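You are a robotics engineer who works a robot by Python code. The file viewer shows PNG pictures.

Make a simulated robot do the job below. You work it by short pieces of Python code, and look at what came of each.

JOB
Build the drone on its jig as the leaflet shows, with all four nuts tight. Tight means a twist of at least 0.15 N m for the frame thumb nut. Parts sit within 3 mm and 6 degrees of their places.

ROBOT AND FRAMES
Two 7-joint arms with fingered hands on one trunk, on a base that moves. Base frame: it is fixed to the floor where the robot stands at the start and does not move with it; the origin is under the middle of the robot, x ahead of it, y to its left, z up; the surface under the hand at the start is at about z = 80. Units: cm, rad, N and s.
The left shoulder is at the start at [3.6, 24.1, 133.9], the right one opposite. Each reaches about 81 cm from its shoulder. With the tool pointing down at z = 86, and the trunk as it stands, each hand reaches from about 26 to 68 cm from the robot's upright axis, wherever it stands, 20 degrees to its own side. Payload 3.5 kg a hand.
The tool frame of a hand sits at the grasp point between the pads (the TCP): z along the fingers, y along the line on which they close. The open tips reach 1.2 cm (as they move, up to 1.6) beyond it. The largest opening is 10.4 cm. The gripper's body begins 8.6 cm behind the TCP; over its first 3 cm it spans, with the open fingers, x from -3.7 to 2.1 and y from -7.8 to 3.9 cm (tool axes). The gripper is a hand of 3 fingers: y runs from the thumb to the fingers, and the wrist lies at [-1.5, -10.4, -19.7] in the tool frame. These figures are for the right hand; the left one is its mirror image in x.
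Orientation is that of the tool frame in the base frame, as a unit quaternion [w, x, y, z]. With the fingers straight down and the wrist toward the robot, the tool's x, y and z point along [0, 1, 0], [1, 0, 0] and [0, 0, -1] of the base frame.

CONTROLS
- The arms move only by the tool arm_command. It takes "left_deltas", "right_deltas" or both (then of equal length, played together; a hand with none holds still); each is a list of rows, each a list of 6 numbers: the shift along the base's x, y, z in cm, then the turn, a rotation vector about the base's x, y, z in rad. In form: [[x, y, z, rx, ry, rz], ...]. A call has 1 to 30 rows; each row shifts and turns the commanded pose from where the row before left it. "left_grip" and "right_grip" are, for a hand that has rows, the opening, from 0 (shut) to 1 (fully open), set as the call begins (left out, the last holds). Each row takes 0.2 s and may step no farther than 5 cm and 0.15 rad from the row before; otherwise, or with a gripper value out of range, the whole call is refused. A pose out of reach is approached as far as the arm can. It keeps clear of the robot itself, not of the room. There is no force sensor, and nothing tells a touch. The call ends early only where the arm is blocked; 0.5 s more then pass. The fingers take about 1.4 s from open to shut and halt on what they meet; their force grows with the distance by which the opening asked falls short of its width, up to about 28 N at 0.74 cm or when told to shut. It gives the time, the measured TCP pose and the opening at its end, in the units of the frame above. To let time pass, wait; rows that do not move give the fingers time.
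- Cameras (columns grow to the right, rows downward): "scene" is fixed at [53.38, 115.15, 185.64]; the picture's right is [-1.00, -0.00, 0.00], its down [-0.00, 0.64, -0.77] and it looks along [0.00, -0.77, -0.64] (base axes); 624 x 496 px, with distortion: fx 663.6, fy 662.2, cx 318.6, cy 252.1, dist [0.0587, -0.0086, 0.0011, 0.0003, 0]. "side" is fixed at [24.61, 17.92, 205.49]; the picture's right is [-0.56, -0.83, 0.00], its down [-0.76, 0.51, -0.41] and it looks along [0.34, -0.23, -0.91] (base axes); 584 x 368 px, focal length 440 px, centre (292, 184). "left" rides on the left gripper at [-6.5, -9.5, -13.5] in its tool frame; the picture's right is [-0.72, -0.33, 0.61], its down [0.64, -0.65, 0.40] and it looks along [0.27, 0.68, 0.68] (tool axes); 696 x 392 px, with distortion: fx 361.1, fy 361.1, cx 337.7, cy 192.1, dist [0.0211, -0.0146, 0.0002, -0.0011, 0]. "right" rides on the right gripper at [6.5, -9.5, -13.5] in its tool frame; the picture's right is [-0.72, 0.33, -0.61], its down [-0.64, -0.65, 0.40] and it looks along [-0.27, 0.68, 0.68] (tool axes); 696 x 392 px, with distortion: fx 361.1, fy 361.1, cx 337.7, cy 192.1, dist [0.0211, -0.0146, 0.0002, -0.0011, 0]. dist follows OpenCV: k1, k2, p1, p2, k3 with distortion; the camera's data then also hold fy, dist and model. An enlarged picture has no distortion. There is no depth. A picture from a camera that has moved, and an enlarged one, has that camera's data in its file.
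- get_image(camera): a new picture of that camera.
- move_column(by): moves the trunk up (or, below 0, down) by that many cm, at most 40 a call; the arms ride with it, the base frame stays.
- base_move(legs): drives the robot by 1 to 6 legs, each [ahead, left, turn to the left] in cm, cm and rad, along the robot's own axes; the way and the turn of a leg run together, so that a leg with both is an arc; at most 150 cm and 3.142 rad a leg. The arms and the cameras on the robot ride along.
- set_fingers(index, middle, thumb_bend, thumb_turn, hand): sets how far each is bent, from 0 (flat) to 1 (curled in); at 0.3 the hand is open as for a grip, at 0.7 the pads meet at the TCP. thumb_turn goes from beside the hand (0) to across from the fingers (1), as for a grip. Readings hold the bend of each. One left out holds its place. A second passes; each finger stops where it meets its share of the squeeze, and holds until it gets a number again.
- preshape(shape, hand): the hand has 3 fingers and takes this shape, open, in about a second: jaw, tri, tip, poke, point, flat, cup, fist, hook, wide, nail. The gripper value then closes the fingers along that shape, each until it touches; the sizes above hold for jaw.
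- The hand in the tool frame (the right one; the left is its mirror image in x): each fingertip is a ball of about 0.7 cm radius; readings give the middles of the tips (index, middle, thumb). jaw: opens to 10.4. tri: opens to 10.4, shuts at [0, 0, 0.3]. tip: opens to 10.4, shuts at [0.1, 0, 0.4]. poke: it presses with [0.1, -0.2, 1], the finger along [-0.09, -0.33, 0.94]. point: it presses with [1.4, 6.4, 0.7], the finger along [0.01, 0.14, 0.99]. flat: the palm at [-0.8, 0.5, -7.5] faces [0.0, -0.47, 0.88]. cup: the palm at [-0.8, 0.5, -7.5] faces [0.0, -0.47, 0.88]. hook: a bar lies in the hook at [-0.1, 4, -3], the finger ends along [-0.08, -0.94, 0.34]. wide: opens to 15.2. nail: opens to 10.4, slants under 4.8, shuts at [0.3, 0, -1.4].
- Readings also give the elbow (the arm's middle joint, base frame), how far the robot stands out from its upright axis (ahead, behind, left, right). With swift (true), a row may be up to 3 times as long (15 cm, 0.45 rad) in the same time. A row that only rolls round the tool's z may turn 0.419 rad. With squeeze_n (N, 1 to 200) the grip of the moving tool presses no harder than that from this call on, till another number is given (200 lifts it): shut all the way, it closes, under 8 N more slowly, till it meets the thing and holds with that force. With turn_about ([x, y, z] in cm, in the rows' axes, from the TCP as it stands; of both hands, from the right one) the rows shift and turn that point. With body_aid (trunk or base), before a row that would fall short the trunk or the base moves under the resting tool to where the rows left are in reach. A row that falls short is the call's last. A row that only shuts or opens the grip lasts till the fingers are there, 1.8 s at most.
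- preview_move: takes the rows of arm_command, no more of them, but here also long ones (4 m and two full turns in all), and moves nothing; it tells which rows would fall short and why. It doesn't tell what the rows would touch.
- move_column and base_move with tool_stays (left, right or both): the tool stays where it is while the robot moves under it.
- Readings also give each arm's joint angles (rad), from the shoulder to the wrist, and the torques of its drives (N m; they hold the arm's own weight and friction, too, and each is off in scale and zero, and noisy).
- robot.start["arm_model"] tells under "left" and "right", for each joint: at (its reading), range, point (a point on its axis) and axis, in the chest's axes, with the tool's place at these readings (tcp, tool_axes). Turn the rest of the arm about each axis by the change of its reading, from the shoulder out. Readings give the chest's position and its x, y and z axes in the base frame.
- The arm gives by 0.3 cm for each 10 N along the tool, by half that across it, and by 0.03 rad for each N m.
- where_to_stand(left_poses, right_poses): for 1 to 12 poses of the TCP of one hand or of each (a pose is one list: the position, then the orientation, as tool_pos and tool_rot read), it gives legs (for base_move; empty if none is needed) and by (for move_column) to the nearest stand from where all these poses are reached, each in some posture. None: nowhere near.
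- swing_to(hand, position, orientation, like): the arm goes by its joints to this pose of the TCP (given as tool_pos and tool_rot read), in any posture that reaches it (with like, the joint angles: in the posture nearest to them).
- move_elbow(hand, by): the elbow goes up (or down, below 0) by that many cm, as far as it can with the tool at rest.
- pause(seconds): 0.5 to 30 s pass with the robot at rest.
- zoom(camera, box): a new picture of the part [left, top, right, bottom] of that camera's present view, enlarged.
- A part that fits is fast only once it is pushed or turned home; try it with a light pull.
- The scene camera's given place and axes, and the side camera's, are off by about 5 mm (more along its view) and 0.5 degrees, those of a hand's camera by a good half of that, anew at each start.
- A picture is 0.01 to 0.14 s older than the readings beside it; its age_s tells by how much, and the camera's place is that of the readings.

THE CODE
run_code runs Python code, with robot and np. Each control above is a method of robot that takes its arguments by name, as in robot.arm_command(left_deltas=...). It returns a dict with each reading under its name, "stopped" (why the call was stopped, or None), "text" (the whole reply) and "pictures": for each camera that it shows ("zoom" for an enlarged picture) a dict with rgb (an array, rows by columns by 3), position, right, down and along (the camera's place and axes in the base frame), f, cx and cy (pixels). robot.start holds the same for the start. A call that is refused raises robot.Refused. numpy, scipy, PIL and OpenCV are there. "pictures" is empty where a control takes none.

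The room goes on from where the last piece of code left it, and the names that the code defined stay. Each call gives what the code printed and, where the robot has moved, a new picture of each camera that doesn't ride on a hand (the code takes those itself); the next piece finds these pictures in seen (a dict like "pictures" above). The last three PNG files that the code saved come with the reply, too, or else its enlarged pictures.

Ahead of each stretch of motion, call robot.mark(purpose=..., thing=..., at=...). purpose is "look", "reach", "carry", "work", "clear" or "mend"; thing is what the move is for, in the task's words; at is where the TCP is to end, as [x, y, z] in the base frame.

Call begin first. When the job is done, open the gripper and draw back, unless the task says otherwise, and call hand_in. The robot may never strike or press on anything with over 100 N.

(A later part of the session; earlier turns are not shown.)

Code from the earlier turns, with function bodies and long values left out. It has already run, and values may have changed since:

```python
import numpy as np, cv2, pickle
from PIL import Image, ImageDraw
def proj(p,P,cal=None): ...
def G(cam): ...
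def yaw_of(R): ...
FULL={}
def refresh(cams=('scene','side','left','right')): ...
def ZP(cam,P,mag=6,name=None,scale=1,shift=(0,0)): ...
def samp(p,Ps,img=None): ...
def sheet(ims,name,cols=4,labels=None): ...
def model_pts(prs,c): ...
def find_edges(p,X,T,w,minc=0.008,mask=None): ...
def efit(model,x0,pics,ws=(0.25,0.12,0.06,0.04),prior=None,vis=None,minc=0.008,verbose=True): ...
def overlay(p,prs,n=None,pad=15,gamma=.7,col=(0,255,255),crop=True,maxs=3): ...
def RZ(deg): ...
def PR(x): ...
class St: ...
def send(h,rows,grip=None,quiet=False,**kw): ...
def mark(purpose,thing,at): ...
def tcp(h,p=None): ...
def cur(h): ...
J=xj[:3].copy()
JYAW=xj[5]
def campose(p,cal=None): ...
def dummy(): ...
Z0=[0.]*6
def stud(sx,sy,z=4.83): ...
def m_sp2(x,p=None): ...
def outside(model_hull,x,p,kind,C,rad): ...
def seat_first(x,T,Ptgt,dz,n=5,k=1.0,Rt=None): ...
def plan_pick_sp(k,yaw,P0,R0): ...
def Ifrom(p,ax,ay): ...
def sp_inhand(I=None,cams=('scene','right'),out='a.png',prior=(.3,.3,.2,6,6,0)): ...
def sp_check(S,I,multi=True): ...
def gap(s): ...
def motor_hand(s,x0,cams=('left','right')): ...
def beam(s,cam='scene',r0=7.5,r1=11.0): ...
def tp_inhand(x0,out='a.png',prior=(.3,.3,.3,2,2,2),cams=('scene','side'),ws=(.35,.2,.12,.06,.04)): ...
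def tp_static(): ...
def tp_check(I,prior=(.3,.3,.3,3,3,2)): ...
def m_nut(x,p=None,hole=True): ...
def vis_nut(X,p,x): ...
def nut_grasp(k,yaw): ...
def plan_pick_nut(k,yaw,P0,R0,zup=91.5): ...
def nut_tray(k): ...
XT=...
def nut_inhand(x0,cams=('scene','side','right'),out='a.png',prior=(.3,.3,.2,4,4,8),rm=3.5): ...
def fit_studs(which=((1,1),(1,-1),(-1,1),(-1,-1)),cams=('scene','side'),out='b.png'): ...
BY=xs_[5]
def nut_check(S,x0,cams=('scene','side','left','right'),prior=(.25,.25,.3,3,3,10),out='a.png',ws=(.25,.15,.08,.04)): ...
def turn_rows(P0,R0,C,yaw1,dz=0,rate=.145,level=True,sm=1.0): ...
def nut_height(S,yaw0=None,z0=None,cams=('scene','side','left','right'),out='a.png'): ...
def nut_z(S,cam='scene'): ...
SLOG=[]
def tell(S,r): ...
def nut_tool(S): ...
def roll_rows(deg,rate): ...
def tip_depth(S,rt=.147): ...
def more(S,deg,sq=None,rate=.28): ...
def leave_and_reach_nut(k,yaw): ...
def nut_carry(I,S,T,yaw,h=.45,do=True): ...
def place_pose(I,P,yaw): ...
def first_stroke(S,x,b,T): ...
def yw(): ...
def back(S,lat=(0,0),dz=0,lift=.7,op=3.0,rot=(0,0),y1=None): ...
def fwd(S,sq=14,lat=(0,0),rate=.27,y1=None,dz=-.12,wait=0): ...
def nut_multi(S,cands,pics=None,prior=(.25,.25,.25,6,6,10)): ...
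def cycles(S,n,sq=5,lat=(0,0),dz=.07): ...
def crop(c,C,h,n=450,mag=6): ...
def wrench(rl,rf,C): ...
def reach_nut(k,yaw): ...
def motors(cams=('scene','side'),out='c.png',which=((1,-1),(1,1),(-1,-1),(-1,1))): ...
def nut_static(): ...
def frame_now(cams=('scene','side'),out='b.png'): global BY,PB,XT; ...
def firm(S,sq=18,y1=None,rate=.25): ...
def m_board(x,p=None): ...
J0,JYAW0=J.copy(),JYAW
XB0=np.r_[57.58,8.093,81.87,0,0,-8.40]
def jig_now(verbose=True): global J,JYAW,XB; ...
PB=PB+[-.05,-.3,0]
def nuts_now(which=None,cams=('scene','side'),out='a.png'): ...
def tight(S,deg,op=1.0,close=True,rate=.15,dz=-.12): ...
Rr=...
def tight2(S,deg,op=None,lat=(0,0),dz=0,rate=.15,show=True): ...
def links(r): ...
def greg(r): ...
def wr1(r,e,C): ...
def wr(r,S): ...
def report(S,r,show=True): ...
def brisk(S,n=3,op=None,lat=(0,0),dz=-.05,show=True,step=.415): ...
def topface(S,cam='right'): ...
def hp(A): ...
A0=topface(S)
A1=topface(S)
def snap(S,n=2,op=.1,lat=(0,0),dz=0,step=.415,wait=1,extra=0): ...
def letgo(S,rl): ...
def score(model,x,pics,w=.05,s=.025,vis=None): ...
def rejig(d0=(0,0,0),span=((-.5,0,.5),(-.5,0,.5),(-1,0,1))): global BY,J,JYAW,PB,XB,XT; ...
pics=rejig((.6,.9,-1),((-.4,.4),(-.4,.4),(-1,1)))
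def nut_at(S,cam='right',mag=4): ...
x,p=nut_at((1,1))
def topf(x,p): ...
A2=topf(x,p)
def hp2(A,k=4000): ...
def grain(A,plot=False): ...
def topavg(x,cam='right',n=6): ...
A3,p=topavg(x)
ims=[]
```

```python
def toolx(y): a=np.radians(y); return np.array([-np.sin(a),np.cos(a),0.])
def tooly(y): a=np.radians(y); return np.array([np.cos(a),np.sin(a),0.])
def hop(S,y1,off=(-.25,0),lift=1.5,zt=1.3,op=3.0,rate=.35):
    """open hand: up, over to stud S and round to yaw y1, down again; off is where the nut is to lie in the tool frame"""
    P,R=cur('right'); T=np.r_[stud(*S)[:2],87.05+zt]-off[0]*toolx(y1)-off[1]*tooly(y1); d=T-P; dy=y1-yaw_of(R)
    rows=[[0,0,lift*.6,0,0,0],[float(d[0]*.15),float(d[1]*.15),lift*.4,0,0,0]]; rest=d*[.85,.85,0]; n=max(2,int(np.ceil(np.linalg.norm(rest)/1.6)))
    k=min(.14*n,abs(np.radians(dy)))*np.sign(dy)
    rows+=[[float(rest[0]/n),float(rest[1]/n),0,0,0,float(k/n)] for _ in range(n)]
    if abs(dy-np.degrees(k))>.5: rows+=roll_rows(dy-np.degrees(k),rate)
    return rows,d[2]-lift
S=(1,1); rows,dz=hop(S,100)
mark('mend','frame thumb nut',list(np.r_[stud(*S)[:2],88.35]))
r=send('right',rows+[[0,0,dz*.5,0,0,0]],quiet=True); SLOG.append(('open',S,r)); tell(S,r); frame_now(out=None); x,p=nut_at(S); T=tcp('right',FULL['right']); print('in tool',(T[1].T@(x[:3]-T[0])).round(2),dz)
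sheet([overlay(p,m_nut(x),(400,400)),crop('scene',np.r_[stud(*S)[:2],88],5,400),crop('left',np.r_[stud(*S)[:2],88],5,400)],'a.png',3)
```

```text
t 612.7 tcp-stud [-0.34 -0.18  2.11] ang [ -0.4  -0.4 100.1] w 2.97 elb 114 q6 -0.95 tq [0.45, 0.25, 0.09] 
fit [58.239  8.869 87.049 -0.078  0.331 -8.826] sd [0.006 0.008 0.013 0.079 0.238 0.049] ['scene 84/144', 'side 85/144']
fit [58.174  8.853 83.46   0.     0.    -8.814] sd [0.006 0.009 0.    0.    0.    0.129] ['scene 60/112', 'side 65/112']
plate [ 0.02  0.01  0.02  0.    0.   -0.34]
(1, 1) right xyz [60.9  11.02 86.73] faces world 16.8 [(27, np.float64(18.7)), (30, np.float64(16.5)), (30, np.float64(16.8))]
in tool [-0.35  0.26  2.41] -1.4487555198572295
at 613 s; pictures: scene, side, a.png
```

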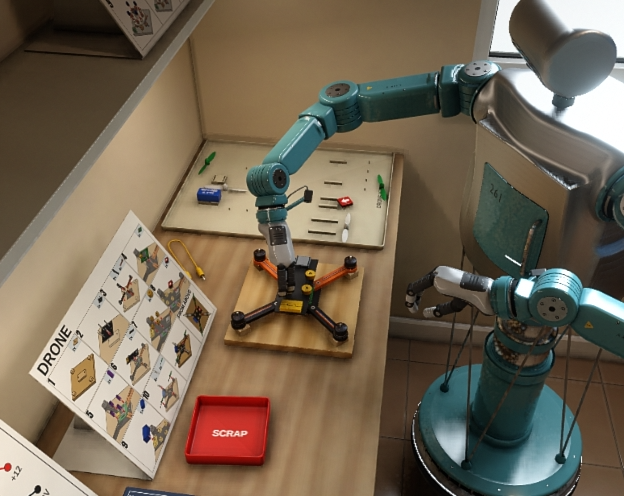

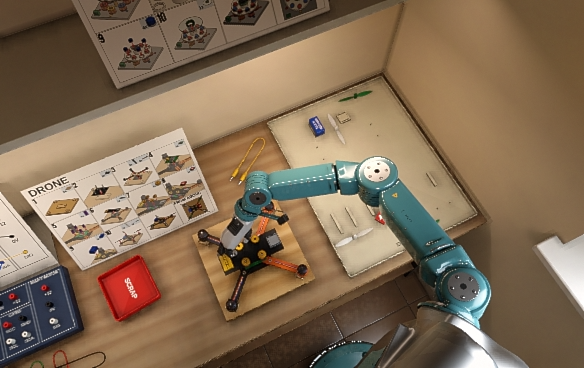

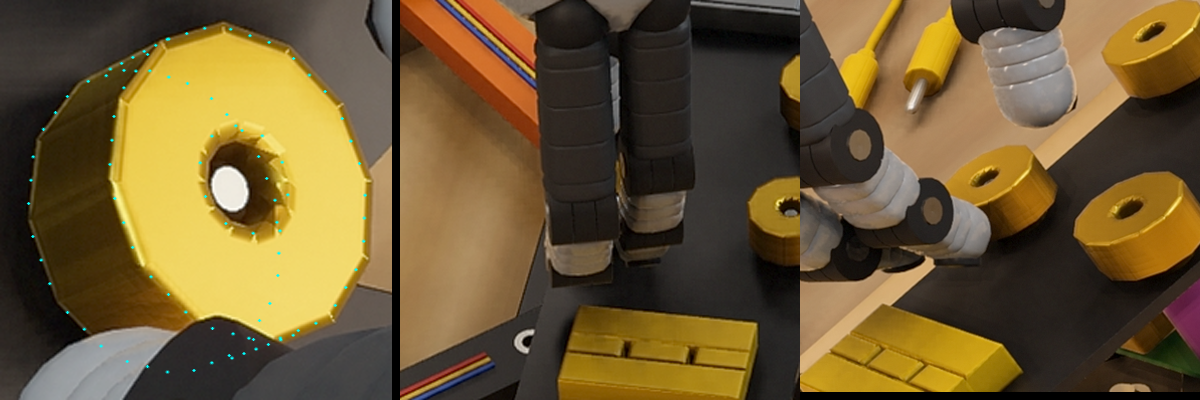

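```python
def nut_fix(S,z=87.06):
    """nut in the tool frame, with its height taken as known"""
    x,p=nut_at(S); c=campose(p)[1]; top=x[:3]+[0,0,1.1]; P=c+(top-c)*(z+1.1-c[2])/(top[2]-c[2])-[0,0,1.1]; T=tcp('right',FULL['right']); t=T[1].T@(P-T[0]); print('   in tool',t.round(2),' by stud',(T[1].T@(np.r_[stud(*S)[:2],z]-T[0])).round(2)); return t,x,p
r=send('right',[[0,0,-.45,0,0,0],[0,0,-.33,0,0,0]],quiet=True); SLOG.append(('open',S,r)); tell(S,r); t,x,p=nut_fix(S); dummy()
```

```text
t 613.7 tcp-stud [-0.28 -0.03  1.36] ang [-0.3 -0.3 99.9] w 2.97 elb 114 q6 -0.92 tq [0.31, 0.21, 0.0] 
(1, 1) right xyz [60.96 10.99 86.91] faces world 15.2 [(24, np.float64(0.4)), (26, np.float64(14.8)), (26, np.float64(15.2))]
   in tool [-0.26  0.    1.35]  by stud [-0.28 -0.01  1.35]
at 614 s; pictures: scene, side, z.png
```

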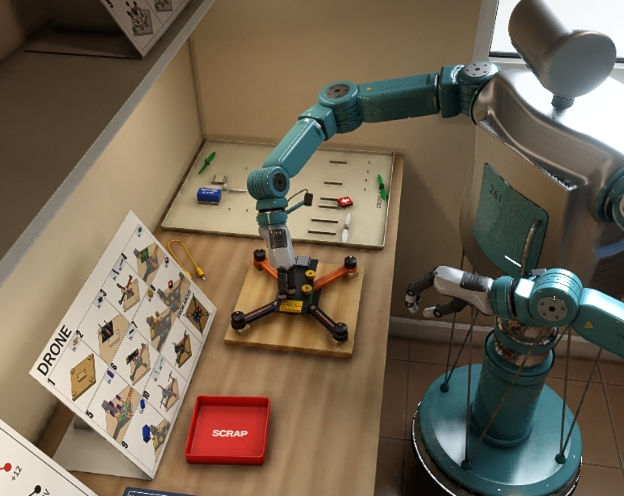

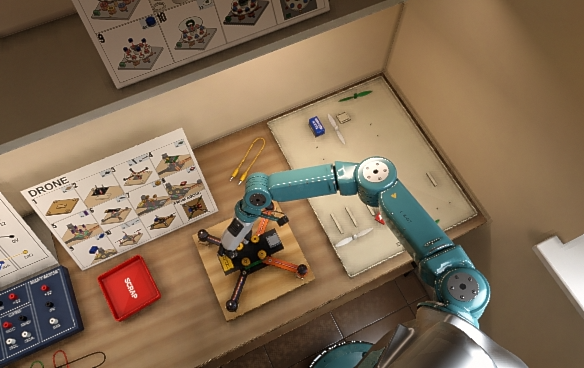

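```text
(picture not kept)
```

```python
def snap(S,t,n=3,op=.35,step=.415,wait=1,lat=(0,0),dz=-.05):
    P,R=cur('right'); l=R@np.r_[lat,0]; ab=R@np.r_[t[0]-lat[0],t[1]-lat[1],0]
    rows=[[float(l[0]),float(l[1]),float(dz),0,0,0],[0,0,0.001,0,0,0]]+[Z0]*wait+[[0.,0.,0.,0.,0.,-step] for _ in range(n)]
    rl=send('right',rows,quiet=True,grip=op/10.4,squeeze_n=200,turn_about=[float(ab[0]),float(ab[1]),0.]); SLOG.append(('shut',S,rl))
    r=send('right',[Z0],grip=3.0/10.4,quiet=True); SLOG.append(('open',S,r)); tell(S,rl); print('   tips',rl['right_fingertips']); wrench(rl,r,np.r_[stud(*S)[:2],88.05]); tell(S,r); return rl,r
mark('work','frame thumb nut',list(np.r_[stud(*S)[:2],88.35]))
rl,r=snap(S,t); t,x,p=nut_fix(S); sheet([overlay(p,m_nut(x),(400,400)),crop('scene',np.r_[stud(*S)[:2],88],5,400)],'a.png',3)
```

```text
t 616.3 tcp-stud [0.   0.35 1.34] ang [-0.3  0.1 28.3] w 0.6 elb 111 q6 -1.17 tq [-0.55, -1.12, -0.19] 
   tips [[0.57, 0.32, 0.28], [-1.1, 1.25, 0.42], [0.42, -0.49, 0.12]]
dtau [-0.09  3.43 -0.41 -2.01 -0.45 -1.43 -0.26] F [ 2.1 -6.3  0.5] twist cw 0.006 +- 0.073 res [-0.2 -0.6  0.6 -0.5  0.2 -0.3 -0.1]
t 617.8 tcp-stud [0.   0.35 1.34] ang [-0.3  0.1 28.3] w 3.03 elb 111 q6 -1.17 tq [-0.1, 0.31, 0.07] 
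(1, 1) right xyz [61.21 10.69 87.13] faces world 14.9 [(24, np.float64(27.6)), (33, np.float64(14.9)), (32, np.float64(14.9))]
   in tool [-0.62  0.07  1.33]  by stud [-0.3  -0.16  1.33]
at 618 s; pictures: scene, side, a.png
```

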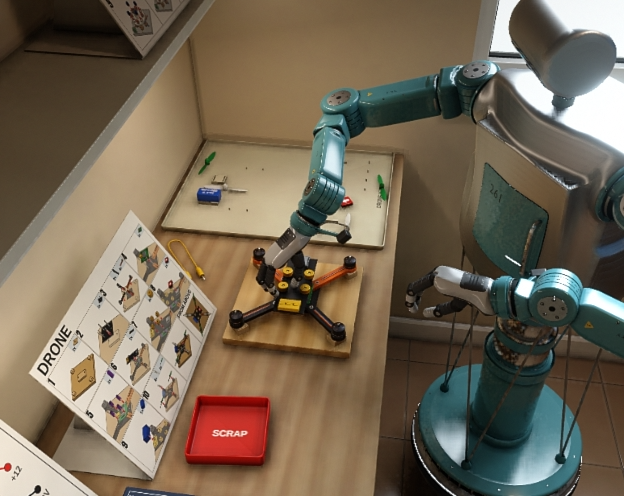

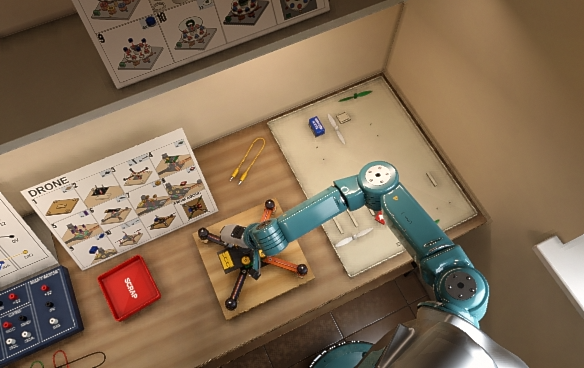

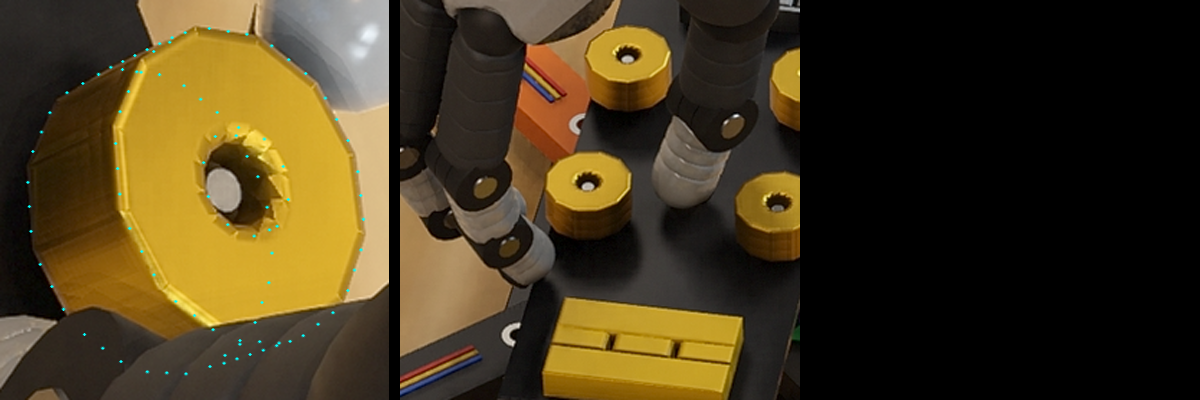

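```python
pics=rejig((.25,-.25,0),((0,),(0,),(-.7,.7)))
t,x,p=nut_fix(S)
P,R=cur('right'); l=R@np.r_[t[0]+.03,t[1],0]
mark('look','frame thumb nut',list(np.r_[stud(*S)[:2],88.65]))
r=send('right',[[float(l[0]),float(l[1]),1.62-t[2],0,0,0]],quiet=True); tell(S,r); t,x,p=nut_fix(S); dummy()
```

```text
[(163, array([58.44,  8.68, -9.05])), (163, array([58.44,  8.68, -9.05]))]
jig moved in all [0.86 0.59] -0.65
(1, 1) right xyz [61.2  10.7  87.14] faces world 14.9 [(24, np.float64(0.8)), (34, np.float64(14.9)), (31, np.float64(14.7))]
   in tool [-0.62  0.07  1.33]  by stud [-0.62  0.04  1.33]
t 618.3 tcp-stud [-0.09 -0.08  1.47] ang [-0.2  0.1 28.3] w 3.08 elb 111 q6 -1.17 tq [-0.34, 0.38, 0.01] 
(1, 1) right xyz [61.17 10.61 87.09] faces world 14.2 [(32, np.float64(2.7)), (37, np.float64(14.2)), (37, np.float64(14.3))]
   in tool [-0.    0.05  1.46]  by stud [0.03 0.13 1.46]
at 618 s; pictures: scene, side, z.png
```

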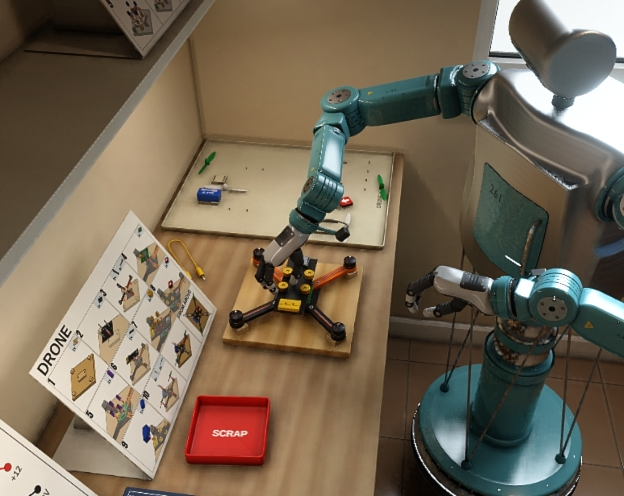

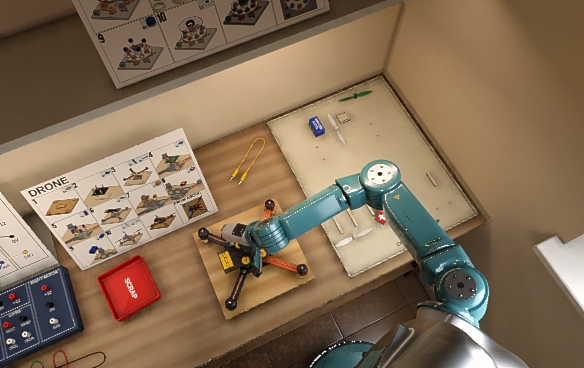

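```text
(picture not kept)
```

```python
Cn=np.r_[stud(*S)[:2],88.0]; refresh(); EX=[]
def shot(r): EX.append((r,ZP('right',Cn,3)))
rf0=St.r
shot(send('right',[[0,0,.1,0,0,0],Z0,Z0],quiet=True,grip=1.0/10.4,squeeze_n=200))
shot(send('right',[[0,0,-.6,0,0,0]],quiet=True))
shot(robot.pause(seconds=.5))
shot(robot.pause(seconds=.8))
r=send('right',[[0,0,.35,0,0,0]],grip=3.0/10.4,quiet=True); shot(r)
ims=[]
for r_,p in EX:
    print('t',r_['time_s'],r_['right_tool_pos'],'w',r_['right_width'],r_['right_fingertips']); wrench(r_,rf0,Cn); ims.append(p['rgb'])
sheet(ims,'a.png',3)
```

```text
t 619.4 [61.17, 10.64, 88.64] w 1.44 [[0.58, 1.5, 0.41], [-1.19, 1.17, 0.3], [-0.05, -1.38, 0.27]]
dtau [ 0.62  0.12  0.86 -0.61 -0.55 -0.1   0.02] F [2.1 0.2 0.7] twist cw 0.052 +- 0.073 res [-0.7 -1.   0.6  0.2 -0.5 -0.6 -0. ]
t 620.2 [61.24, 10.77, 88.62] w 1.33 [[0.72, 1.37, 0.31], [-1.11, 1.13, 0.26], [-0.01, -1.5, 0.33]]
dtau [-1.63  0.02 -1.21 -1.67 -0.22 -0.25  0.05] F [ 3.6  1.5 -5.8] twist cw 0.113 +- 0.074 res [ 0.1 -1.3  0.3 -0.4  0.  -0.6 -0.1]
t 620.7 [61.25, 10.77, 88.62] w 1.36 [[0.72, 1.37, 0.31], [-1.08, 1.12, 0.45], [-0.01, -1.5, 0.33]]
dtau [-1.87  0.19 -1.23 -1.44 -0.22 -0.16  0.03] F [ 3.5  1.6 -5.9] twist cw 0.069 +- 0.074 res [-0.3 -0.6  0.3 -0.  -0.2 -0.3 -0. ]
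t 621.5 [61.21, 10.79, 88.58] w 1.45 [[0.57, 1.39, 0.47], [-1.12, 1.15, 0.28], [-0.02, -1.45, 0.16]]
dtau [-2.06  0.1  -1.09 -1.52 -0.37 -0.21  0.06] F [ 4.   1.8 -6.1] twist cw 0.113 +- 0.074 res [-0.8 -1.   0.5  0.4 -0.7 -0.7  0. ]
t 622.2 [61.24, 10.6, 88.65] w 1.79 [[0.52, 1.7, 0.36], [-1.14, 1.4, 0.4], [-0.1, -1.77, 0.3]]
dtau [-0.8   0.45 -0.1  -0.37 -0.11 -0.09  0.01] F [ 1.   0.1 -1.4] twist cw 0.029 +- 0.073 res [-0.8  0.3  0.6  0.3 -0.2  0.   0. ]
at 622 s; pictures: scene, side
```

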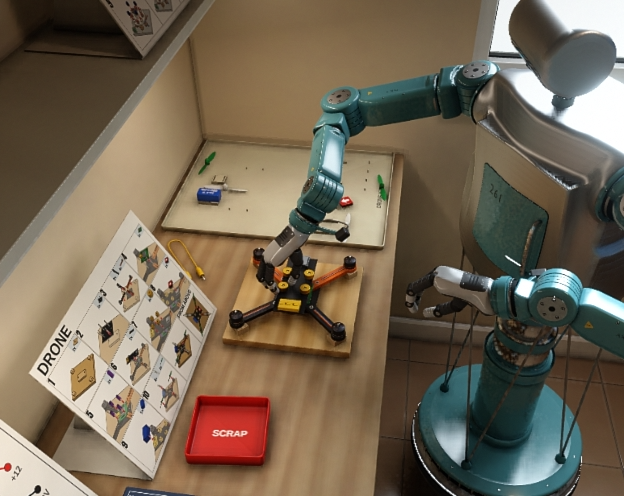

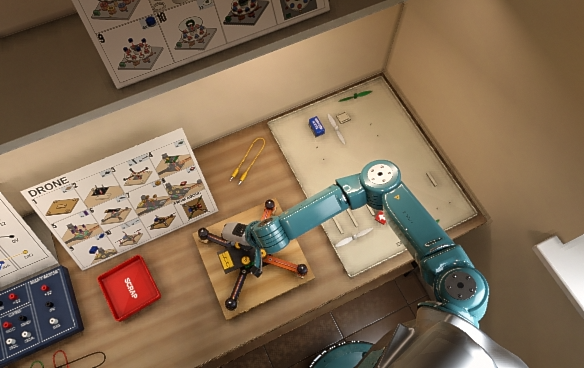

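View /workdir/runs/start0/a.png

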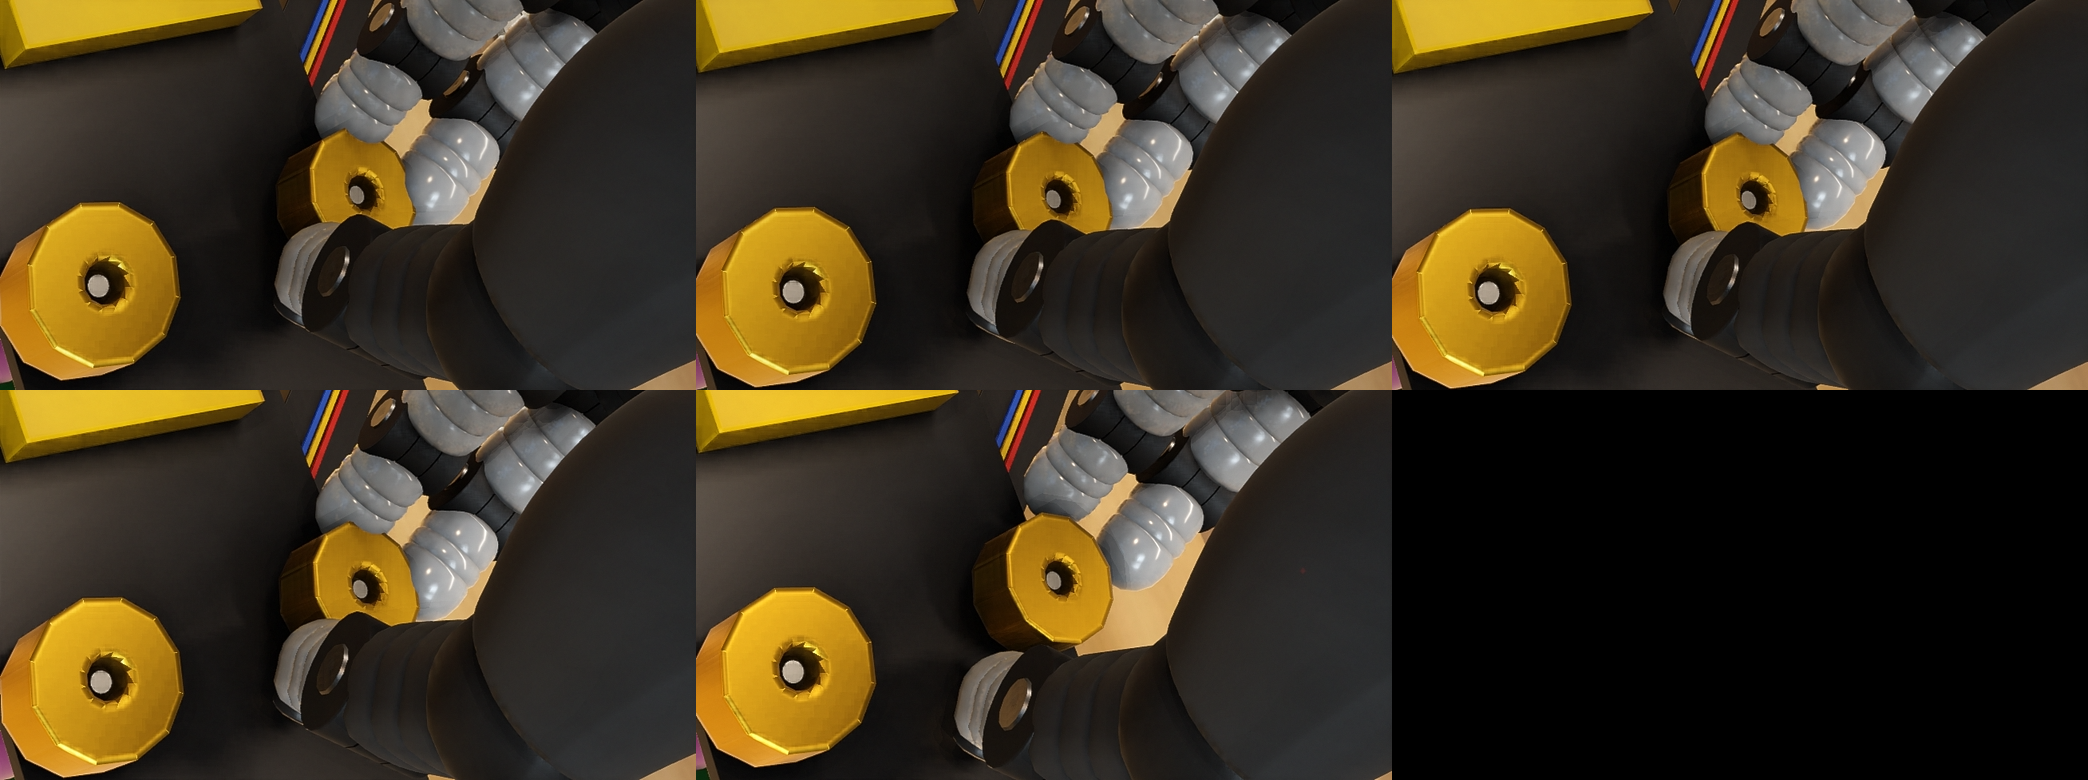

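```python
def track(a,b,box):
    x0,y0,x1,y1=box; A=cv2.cvtColor(a,cv2.COLOR_RGB2GRAY).astype(np.float32); B=cv2.cvtColor(b,cv2.COLOR_RGB2GRAY).astype(np.float32)
    m=cv2.matchTemplate(B[max(0,y0-15):y1+15,max(0,x0-15):x1+15],A[y0:y1,x0:x1],cv2.TM_CCOEFF_NORMED); j,i=np.unravel_index(m.argmax(),m.shape)
    f=lambda l,c,r:(l-r)/(2*(l-2*c+r))
    try: return np.array([i+f(*m[j,i-1:i+2])-min(15,x0),j+f(*m[j-1:j+2,i])-min(15,y0)])
    except Exception: return np.array([np.nan,np.nan])
bx=dict(nut=(338,170,386,210),index=(335,70,415,125),middle=(430,130,490,195),thumb=(282,235,345,300),nut2=(75,255,135,310),sock=(215,10,270,50),body=(480,120,540,180))
for k in range(1,5):
    print('t',EX[k][0]['time_s'],'age',EX[k][1]['age_s'],{n:track(EX[0][1]['rgb'],EX[k][1]['rgb'],b).round(1).tolist() for n,b in bx.items()})
p=EX[0][1]; a=proj(p,np.array([Cn,Cn-[0,0,.1]])); print('1 mm down =',(a[1]-a[0]).round(1),'px')
print(St.r['right_width']); dummy()
```

```text
t 620.2 age 0.041 {'nut': [0.7, 4.2], 'index': [-0.8, 3.6], 'middle': [-2.2, 2.1], 'thumb': [-3.0, 6.9], 'nut2': [-1.0, 5.9], 'sock': [0.2, 3.0], 'body': [-2.4, 1.7]}
t 620.7 age 0.018 {'nut': [0.0, 5.0], 'index': [-2.1, 5.1], 'middle': [-5.9, 0.7], 'thumb': [-2.9, 8.4], 'nut2': [-1.8, 7.1], 'sock': [-0.9, 4.0], 'body': [-5.8, 0.9]}
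t 621.5 age 0.019 {'nut': [3.5, 4.1], 'index': [1.1, 5.7], 'middle': [-0.9, 2.7], 'thumb': [-0.9, 7.4], 'nut2': [2.8, 6.1], 'sock': [3.1, 3.0], 'body': [-1.1, 2.5]}
t 622.2 age 0.038 {'nut': [0.9, -4.4], 'index': [nan, nan], 'middle': [-4.0, -10.8], 'thumb': [nan, nan], 'nut2': [-1.2, -4.1], 'sock': [1.2, -6.0], 'body': [nan, nan]}
1 mm down = [-3.5  1.6] px
1.79
at 622 s; pictures: z.png
```

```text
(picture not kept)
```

```python
t,x,p=nut_fix(S); P,R=cur('right'); l=R@np.r_[t[0]+.04,t[1],0]; Cn=np.r_[stud(*S)[:2],88.0]; EX=[]
mark('work','frame thumb nut',list(np.r_[stud(*S)[:2],88.35]))
r=send('right',[[float(l[0]),float(l[1]),-.17,0,0,0],Z0],quiet=True); shot(r); tell(S,r)
shot(send('right',[Z0,[0,0,.001,0,0,0],Z0]+[[0,0,0,0,0,-a] for a in(.07,.12,.12,.1,.07,.05)],quiet=True,grip=1.0/10.4,squeeze_n=200))
shot(robot.pause(seconds=.5))
shot(robot.pause(seconds=.5))
r=send('right',[Z0],grip=3.0/10.4,quiet=True); shot(r); r2=robot.pause(seconds=.5)
rfm=dict(r); rfm['right_joint torques']=list((np.array(r['right_joint torques'])+r2['right_joint torques'])/2)
ims=[]
for r_,p in EX:
    q=r_['right_tool_rot']; R=Rr.from_quat([q[1],q[2],q[3],q[0]]).as_matrix()
    print('t',r_['time_s'],r_['right_tool_pos'],'yaw %.1f'%yaw_of(R),'w',r_['right_width'],r_['right_fingertips']); wrench(r_,rfm,Cn); ims.append(p['rgb'])
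t,x,p=nut_fix(S)
sheet(ims,'a.png',3)
```

```text
(1, 1) right xyz [61.12 10.67 87.06] faces world 14.2 [(30, np.float64(2.3)), (35, np.float64(14.2)), (35, np.float64(14.3))]
   in tool [0.05 0.09 1.36]  by stud [-0.    0.2   1.36]
t 623.0 tcp-stud [-0.17 -0.08  1.3 ] ang [-0.2  0.1 28.3] w 3.07 elb 111 q6 -1.16 tq [-0.34, 0.26, 0.02] 
t 623.0 [61.07, 10.73, 88.4] yaw 28.2 w 3.07 [[0.63, 2.2, 0.4], [-1.08, 2.18, 0.34], [0.01, -2.32, 0.3]]
dtau [ 0.19  0.28  0.77 -0.    0.11  0.22 -0.01] F [-0.1  0.2  0.8] twist cw -0.053 +- 0.073 res [-0.4  1.   1.1 -0.7  0.9  0.6 -0.2]
t 625.8 [61.41, 10.79, 88.42] yaw -1.8 w 0.79 [[0.58, 1.23, 0.44], [-1.11, 1.21, 0.44], [-0.07, -1.37, 0.41]]
dtau [ 0.03  0.93  0.09 -0.64 -0.21 -0.14 -0.04] F [ 1.5 -0.7 -0.5] twist cw -0.032 +- 0.072 res [-0.1  0.2  0.5 -0.2  0.3  0.1 -0.1]
t 626.4 [61.42, 10.75, 88.4] yaw -1.8 w 0.86 [[0.51, 1.23, 0.5], [-1.11, 1.21, 0.44], [0.02, -1.4, 0.28]]
dtau [-0.38  0.91 -0.16 -0.53 -0.13 -0.08 -0.03] F [ 1.4 -0.5 -1.3] twist cw -0.030 +- 0.072 res [-0.2  0.5  0.3  0.1  0.1  0.2 -0. ]
t 627.2 [61.42, 10.74, 88.38] yaw -1.8 w 0.93 [[0.62, 1.14, 0.43], [-1.16, 1.09, 0.28], [-0.1, -1.33, 0.35]]
dtau [-0.64  0.15 -0.29 -0.72 -0.08  0.02 -0.04] F [ 1.6  0.2 -2.2] twist cw -0.047 +- 0.072 res [-0.1 -0.5  0.4 -0.5  0.1 -0.1 -0.1]
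t 628.9 [61.24, 10.8, 88.45] yaw -1.8 w 2.84 [[0.59, 2.22, 0.36], [-1.06, 2.14, 0.43], [0.0, -2.31, 0.23]]
dtau [-0.03  0.05 -0.03  0.01  0.03  0.    0.  ] F [-0.1 -0.  -0.1] twist cw 0.001 +- 0.072 res [ 0.1  0.1  0.  -0.   0.1  0.1  0. ]
(1, 1) right xyz [61.17 10.82 87.09] faces world 17.5 [(26, np.float64(26.6)), (33, np.float64(17.5)), (32, np.float64(17.7))]
   in tool [-0.02 -0.03  1.27]  by stud [-0.15  0.03  1.26]
at 629 s; pictures: scene, side
```

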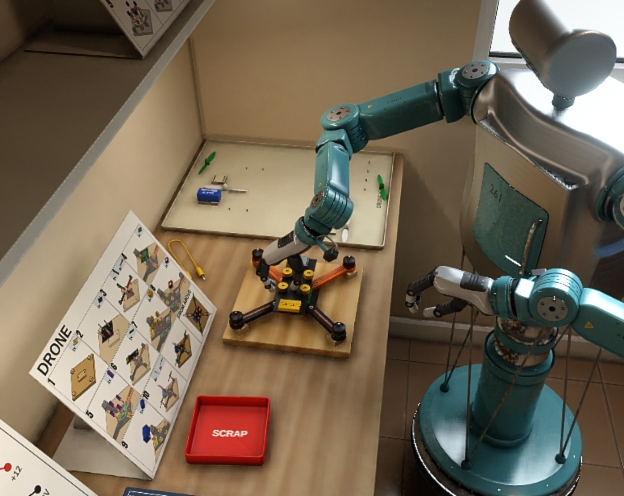

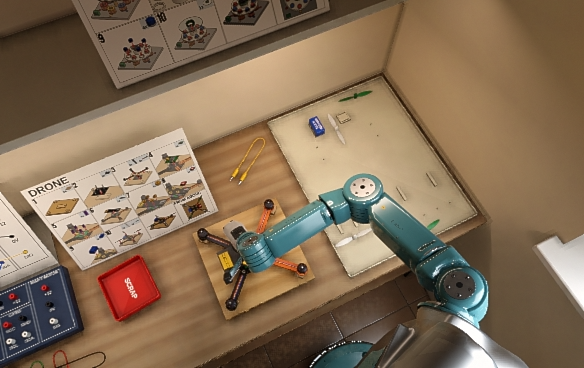

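View /workdir/runs/start0/a.png

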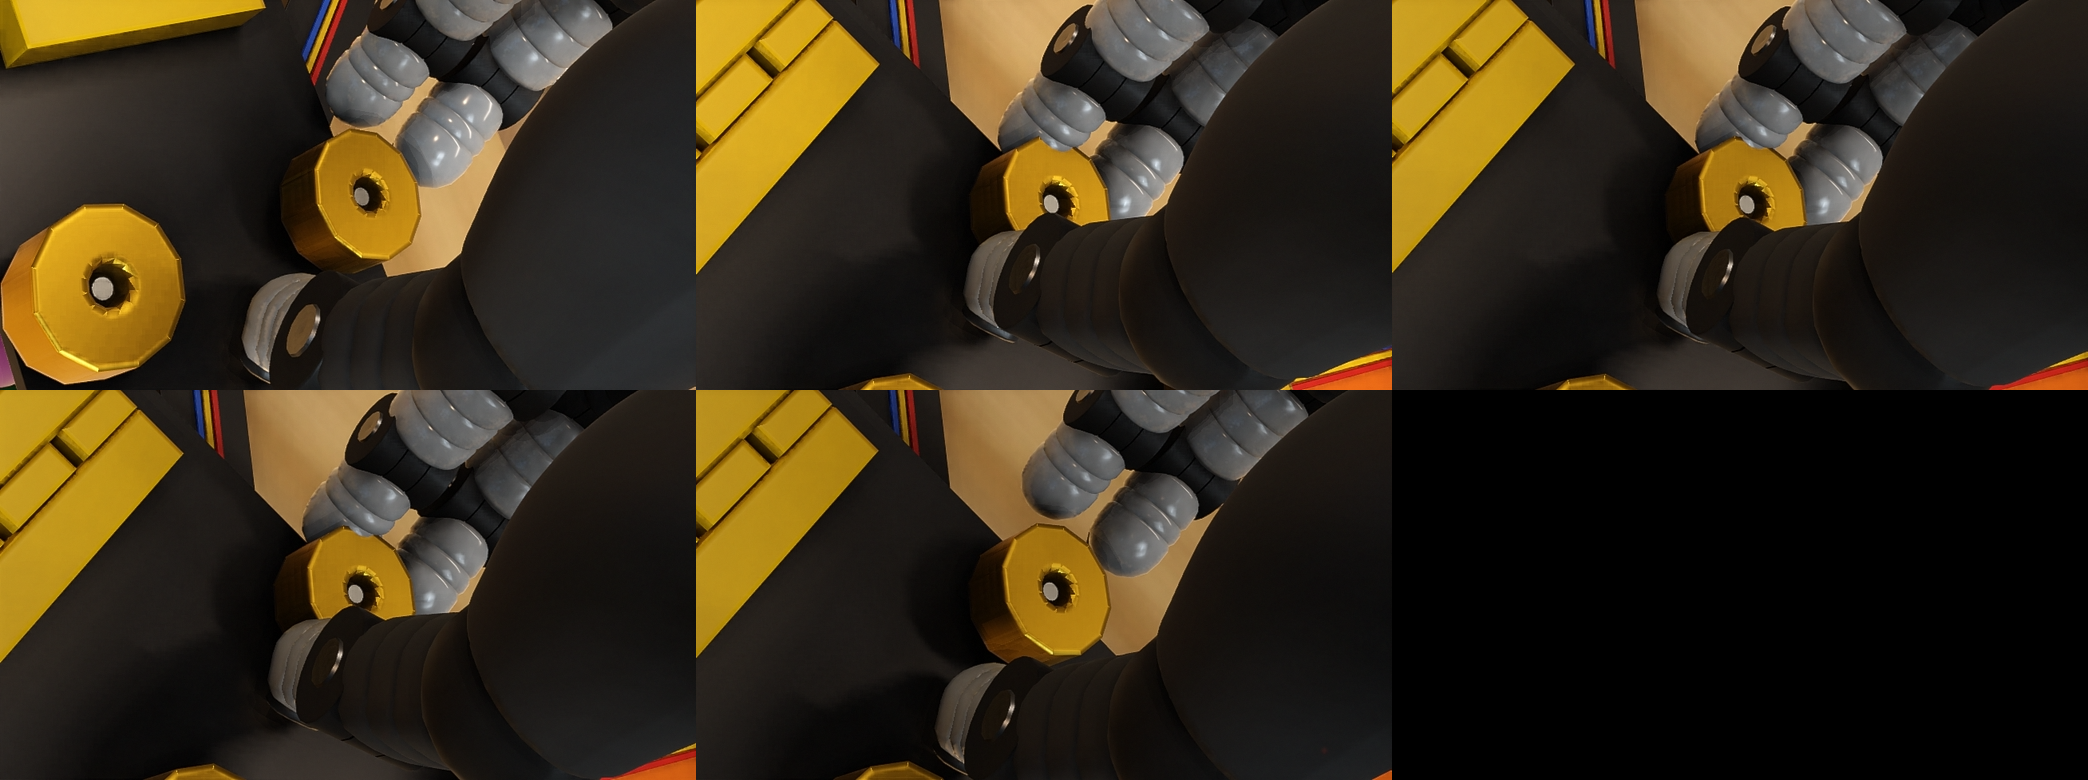

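```python
d,t,im=tip_depth(S)
x,p=nut_at(S); A4,p=topavg(x,n=4)
pk,h=grain(A4); print(pk); pk1,h1=grain(A1)
refresh()
sheet([A1,h1,A4.clip(0,255).astype(np.uint8),h,im],'b.png',5)
Image.fromarray(p['rgb']).resize((1392,784),Image.LANCZOS).save('a.png')
```

```text
in tool [-0.   -0.05  1.24] faces: world 17.3 hand 19.0 [28, 30, 30]
   tip depth 0.251 (far edge -0.070, width 0.30, side 0.02)
(1, 1) right xyz [61.18 10.82 87.09] faces world 18.2 [(26, np.float64(26.8)), (32, np.float64(17.6)), (32, np.float64(18.2))]
code238:2: RuntimeWarning: invalid value encountered in log
  g=np.log(A[...,:2].astype(np.float32).mean(-1)+5); n=A.shape[0]; s=np.linspace(-1.25,1.25,n); X,Y=np.meshgrid(s,-s); rr=np.hypot(X,Y); m=((rr>.5)&(rr<.93)&(A[...,0].astype(int)-A[...,2]>50)).astype(np.float32)
code238:12: RuntimeWarning: invalid value encountered in cast
  return pk,np.repeat((128+h*50).clip(0,255).astype(np.uint8)[...,None],3,-1)
[(np.float64(26.0), 3.2), (np.float64(10.0), 3.1), (np.float64(176.0), 1.55)]
at 629 s; pictures: b.png, a.png
```

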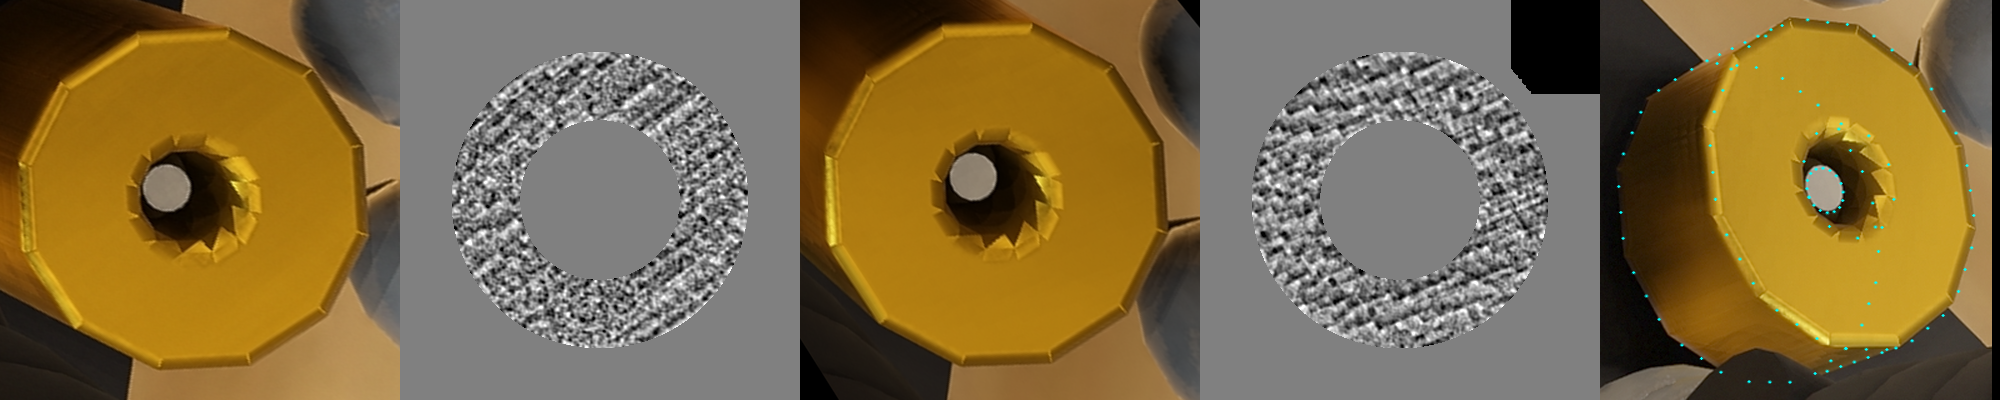

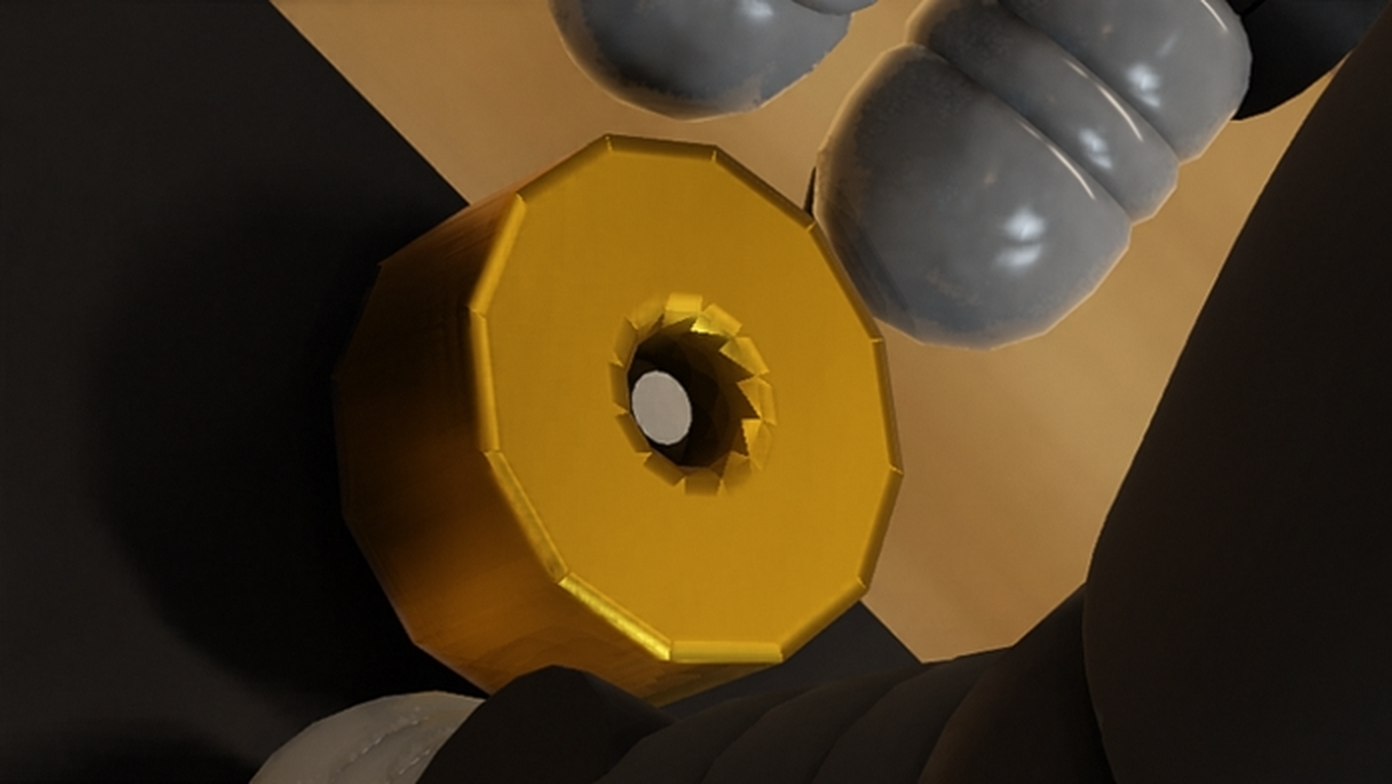

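```python
EX=[]; refresh(); Cn=np.r_[stud(*S)[:2],88.0]
def shot(r): refresh(('right',)); T=tcp('right',FULL['right']); EX.append((r,G('right') if 0 else robot.zoom(camera='right',box=[220,110,460,245])['pictures']['zoom']))
shot(send('right',[Z0,[0,0,.001,0,0,0],Z0],quiet=True,grip=1.0/10.4,squeeze_n=200)); nut_tool(S)
shot(send('right',[[0,0,0,0,0,-a] for a in(.06,.08,.07,.052)],quiet=True)); nut_tool(S)
r=send('right',[Z0],grip=3.0/10.4,quiet=True); shot(r)
ims=[]
for r_,p in EX:
    q=r_['right_tool_rot']; R=Rr.from_quat([q[1],q[2],q[3],q[0]]).as_matrix()
    print('t',r_['time_s'],r_['right_tool_pos'],'yaw %.1f'%yaw_of(R),'w',r_['right_width'],r_['right_fingertips']); wrench(r_,r,Cn); ims.append(p['rgb'])
t,x,p=nut_fix(S)
sheet(ims,'a.png',2)
```

```text
in tool [-0.08  0.06  1.43] faces: world 16.6 hand 18.3 [21, 25, 23]
   in tool [-0.12  0.04  1.6 ] faces: world 17.8 hand 4.6 [20, 21, 20]
t 631.1 [61.21, 10.83, 88.46] yaw -1.8 w 1.06 [[0.59, 1.15, 0.34], [-1.03, 1.02, 0.34], [-0.11, -1.3, 0.4]]
dtau [ 1.24  1.68  1.18  0.36 -0.46 -0.22 -0.03] F [ 0.3 -1.6  3.7] twist cw -0.039 +- 0.072 res [-0.9  1.9  0.6  1.2 -0.2  0.5  0.2]
t 633.4 [61.36, 10.64, 88.37] yaw -17.0 w 0.87 [[0.73, 1.09, 0.39], [-1.01, 1.11, 0.43], [-0.14, -1.48, 0.24]]
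dtau [-0.89  0.59 -0.8   0.42  0.53 -0.29 -0.16] F [-2.3 -1.6 -0.5] twist cw -0.080 +- 0.073 res [ 0.4  1.1 -0.4  0.5  0.3  0.4  0.1]
t 634.4 [61.28, 10.72, 88.27] yaw -16.8 w 2.84 [[0.7, 2.18, 0.36], [-1.11, 2.22, 0.42], [-0.12, -2.33, 0.33]]
dtau [0. 0. 0. 0. 0. 0. 0.] F [-0.  0.  0.] twist cw 0.000 +- 0.073 res [0. 0. 0. 0. 0. 0. 0.]
(1, 1) right xyz [61.11 10.59 87.03] faces world 17.1 [(30, np.float64(25.1)), (35, np.float64(17.1)), (34, np.float64(17.0))]
   in tool [ 0.07 -0.12  1.17]  by stud [0.17 0.01 1.17]
at 634 s; pictures: scene, side, a.png
```

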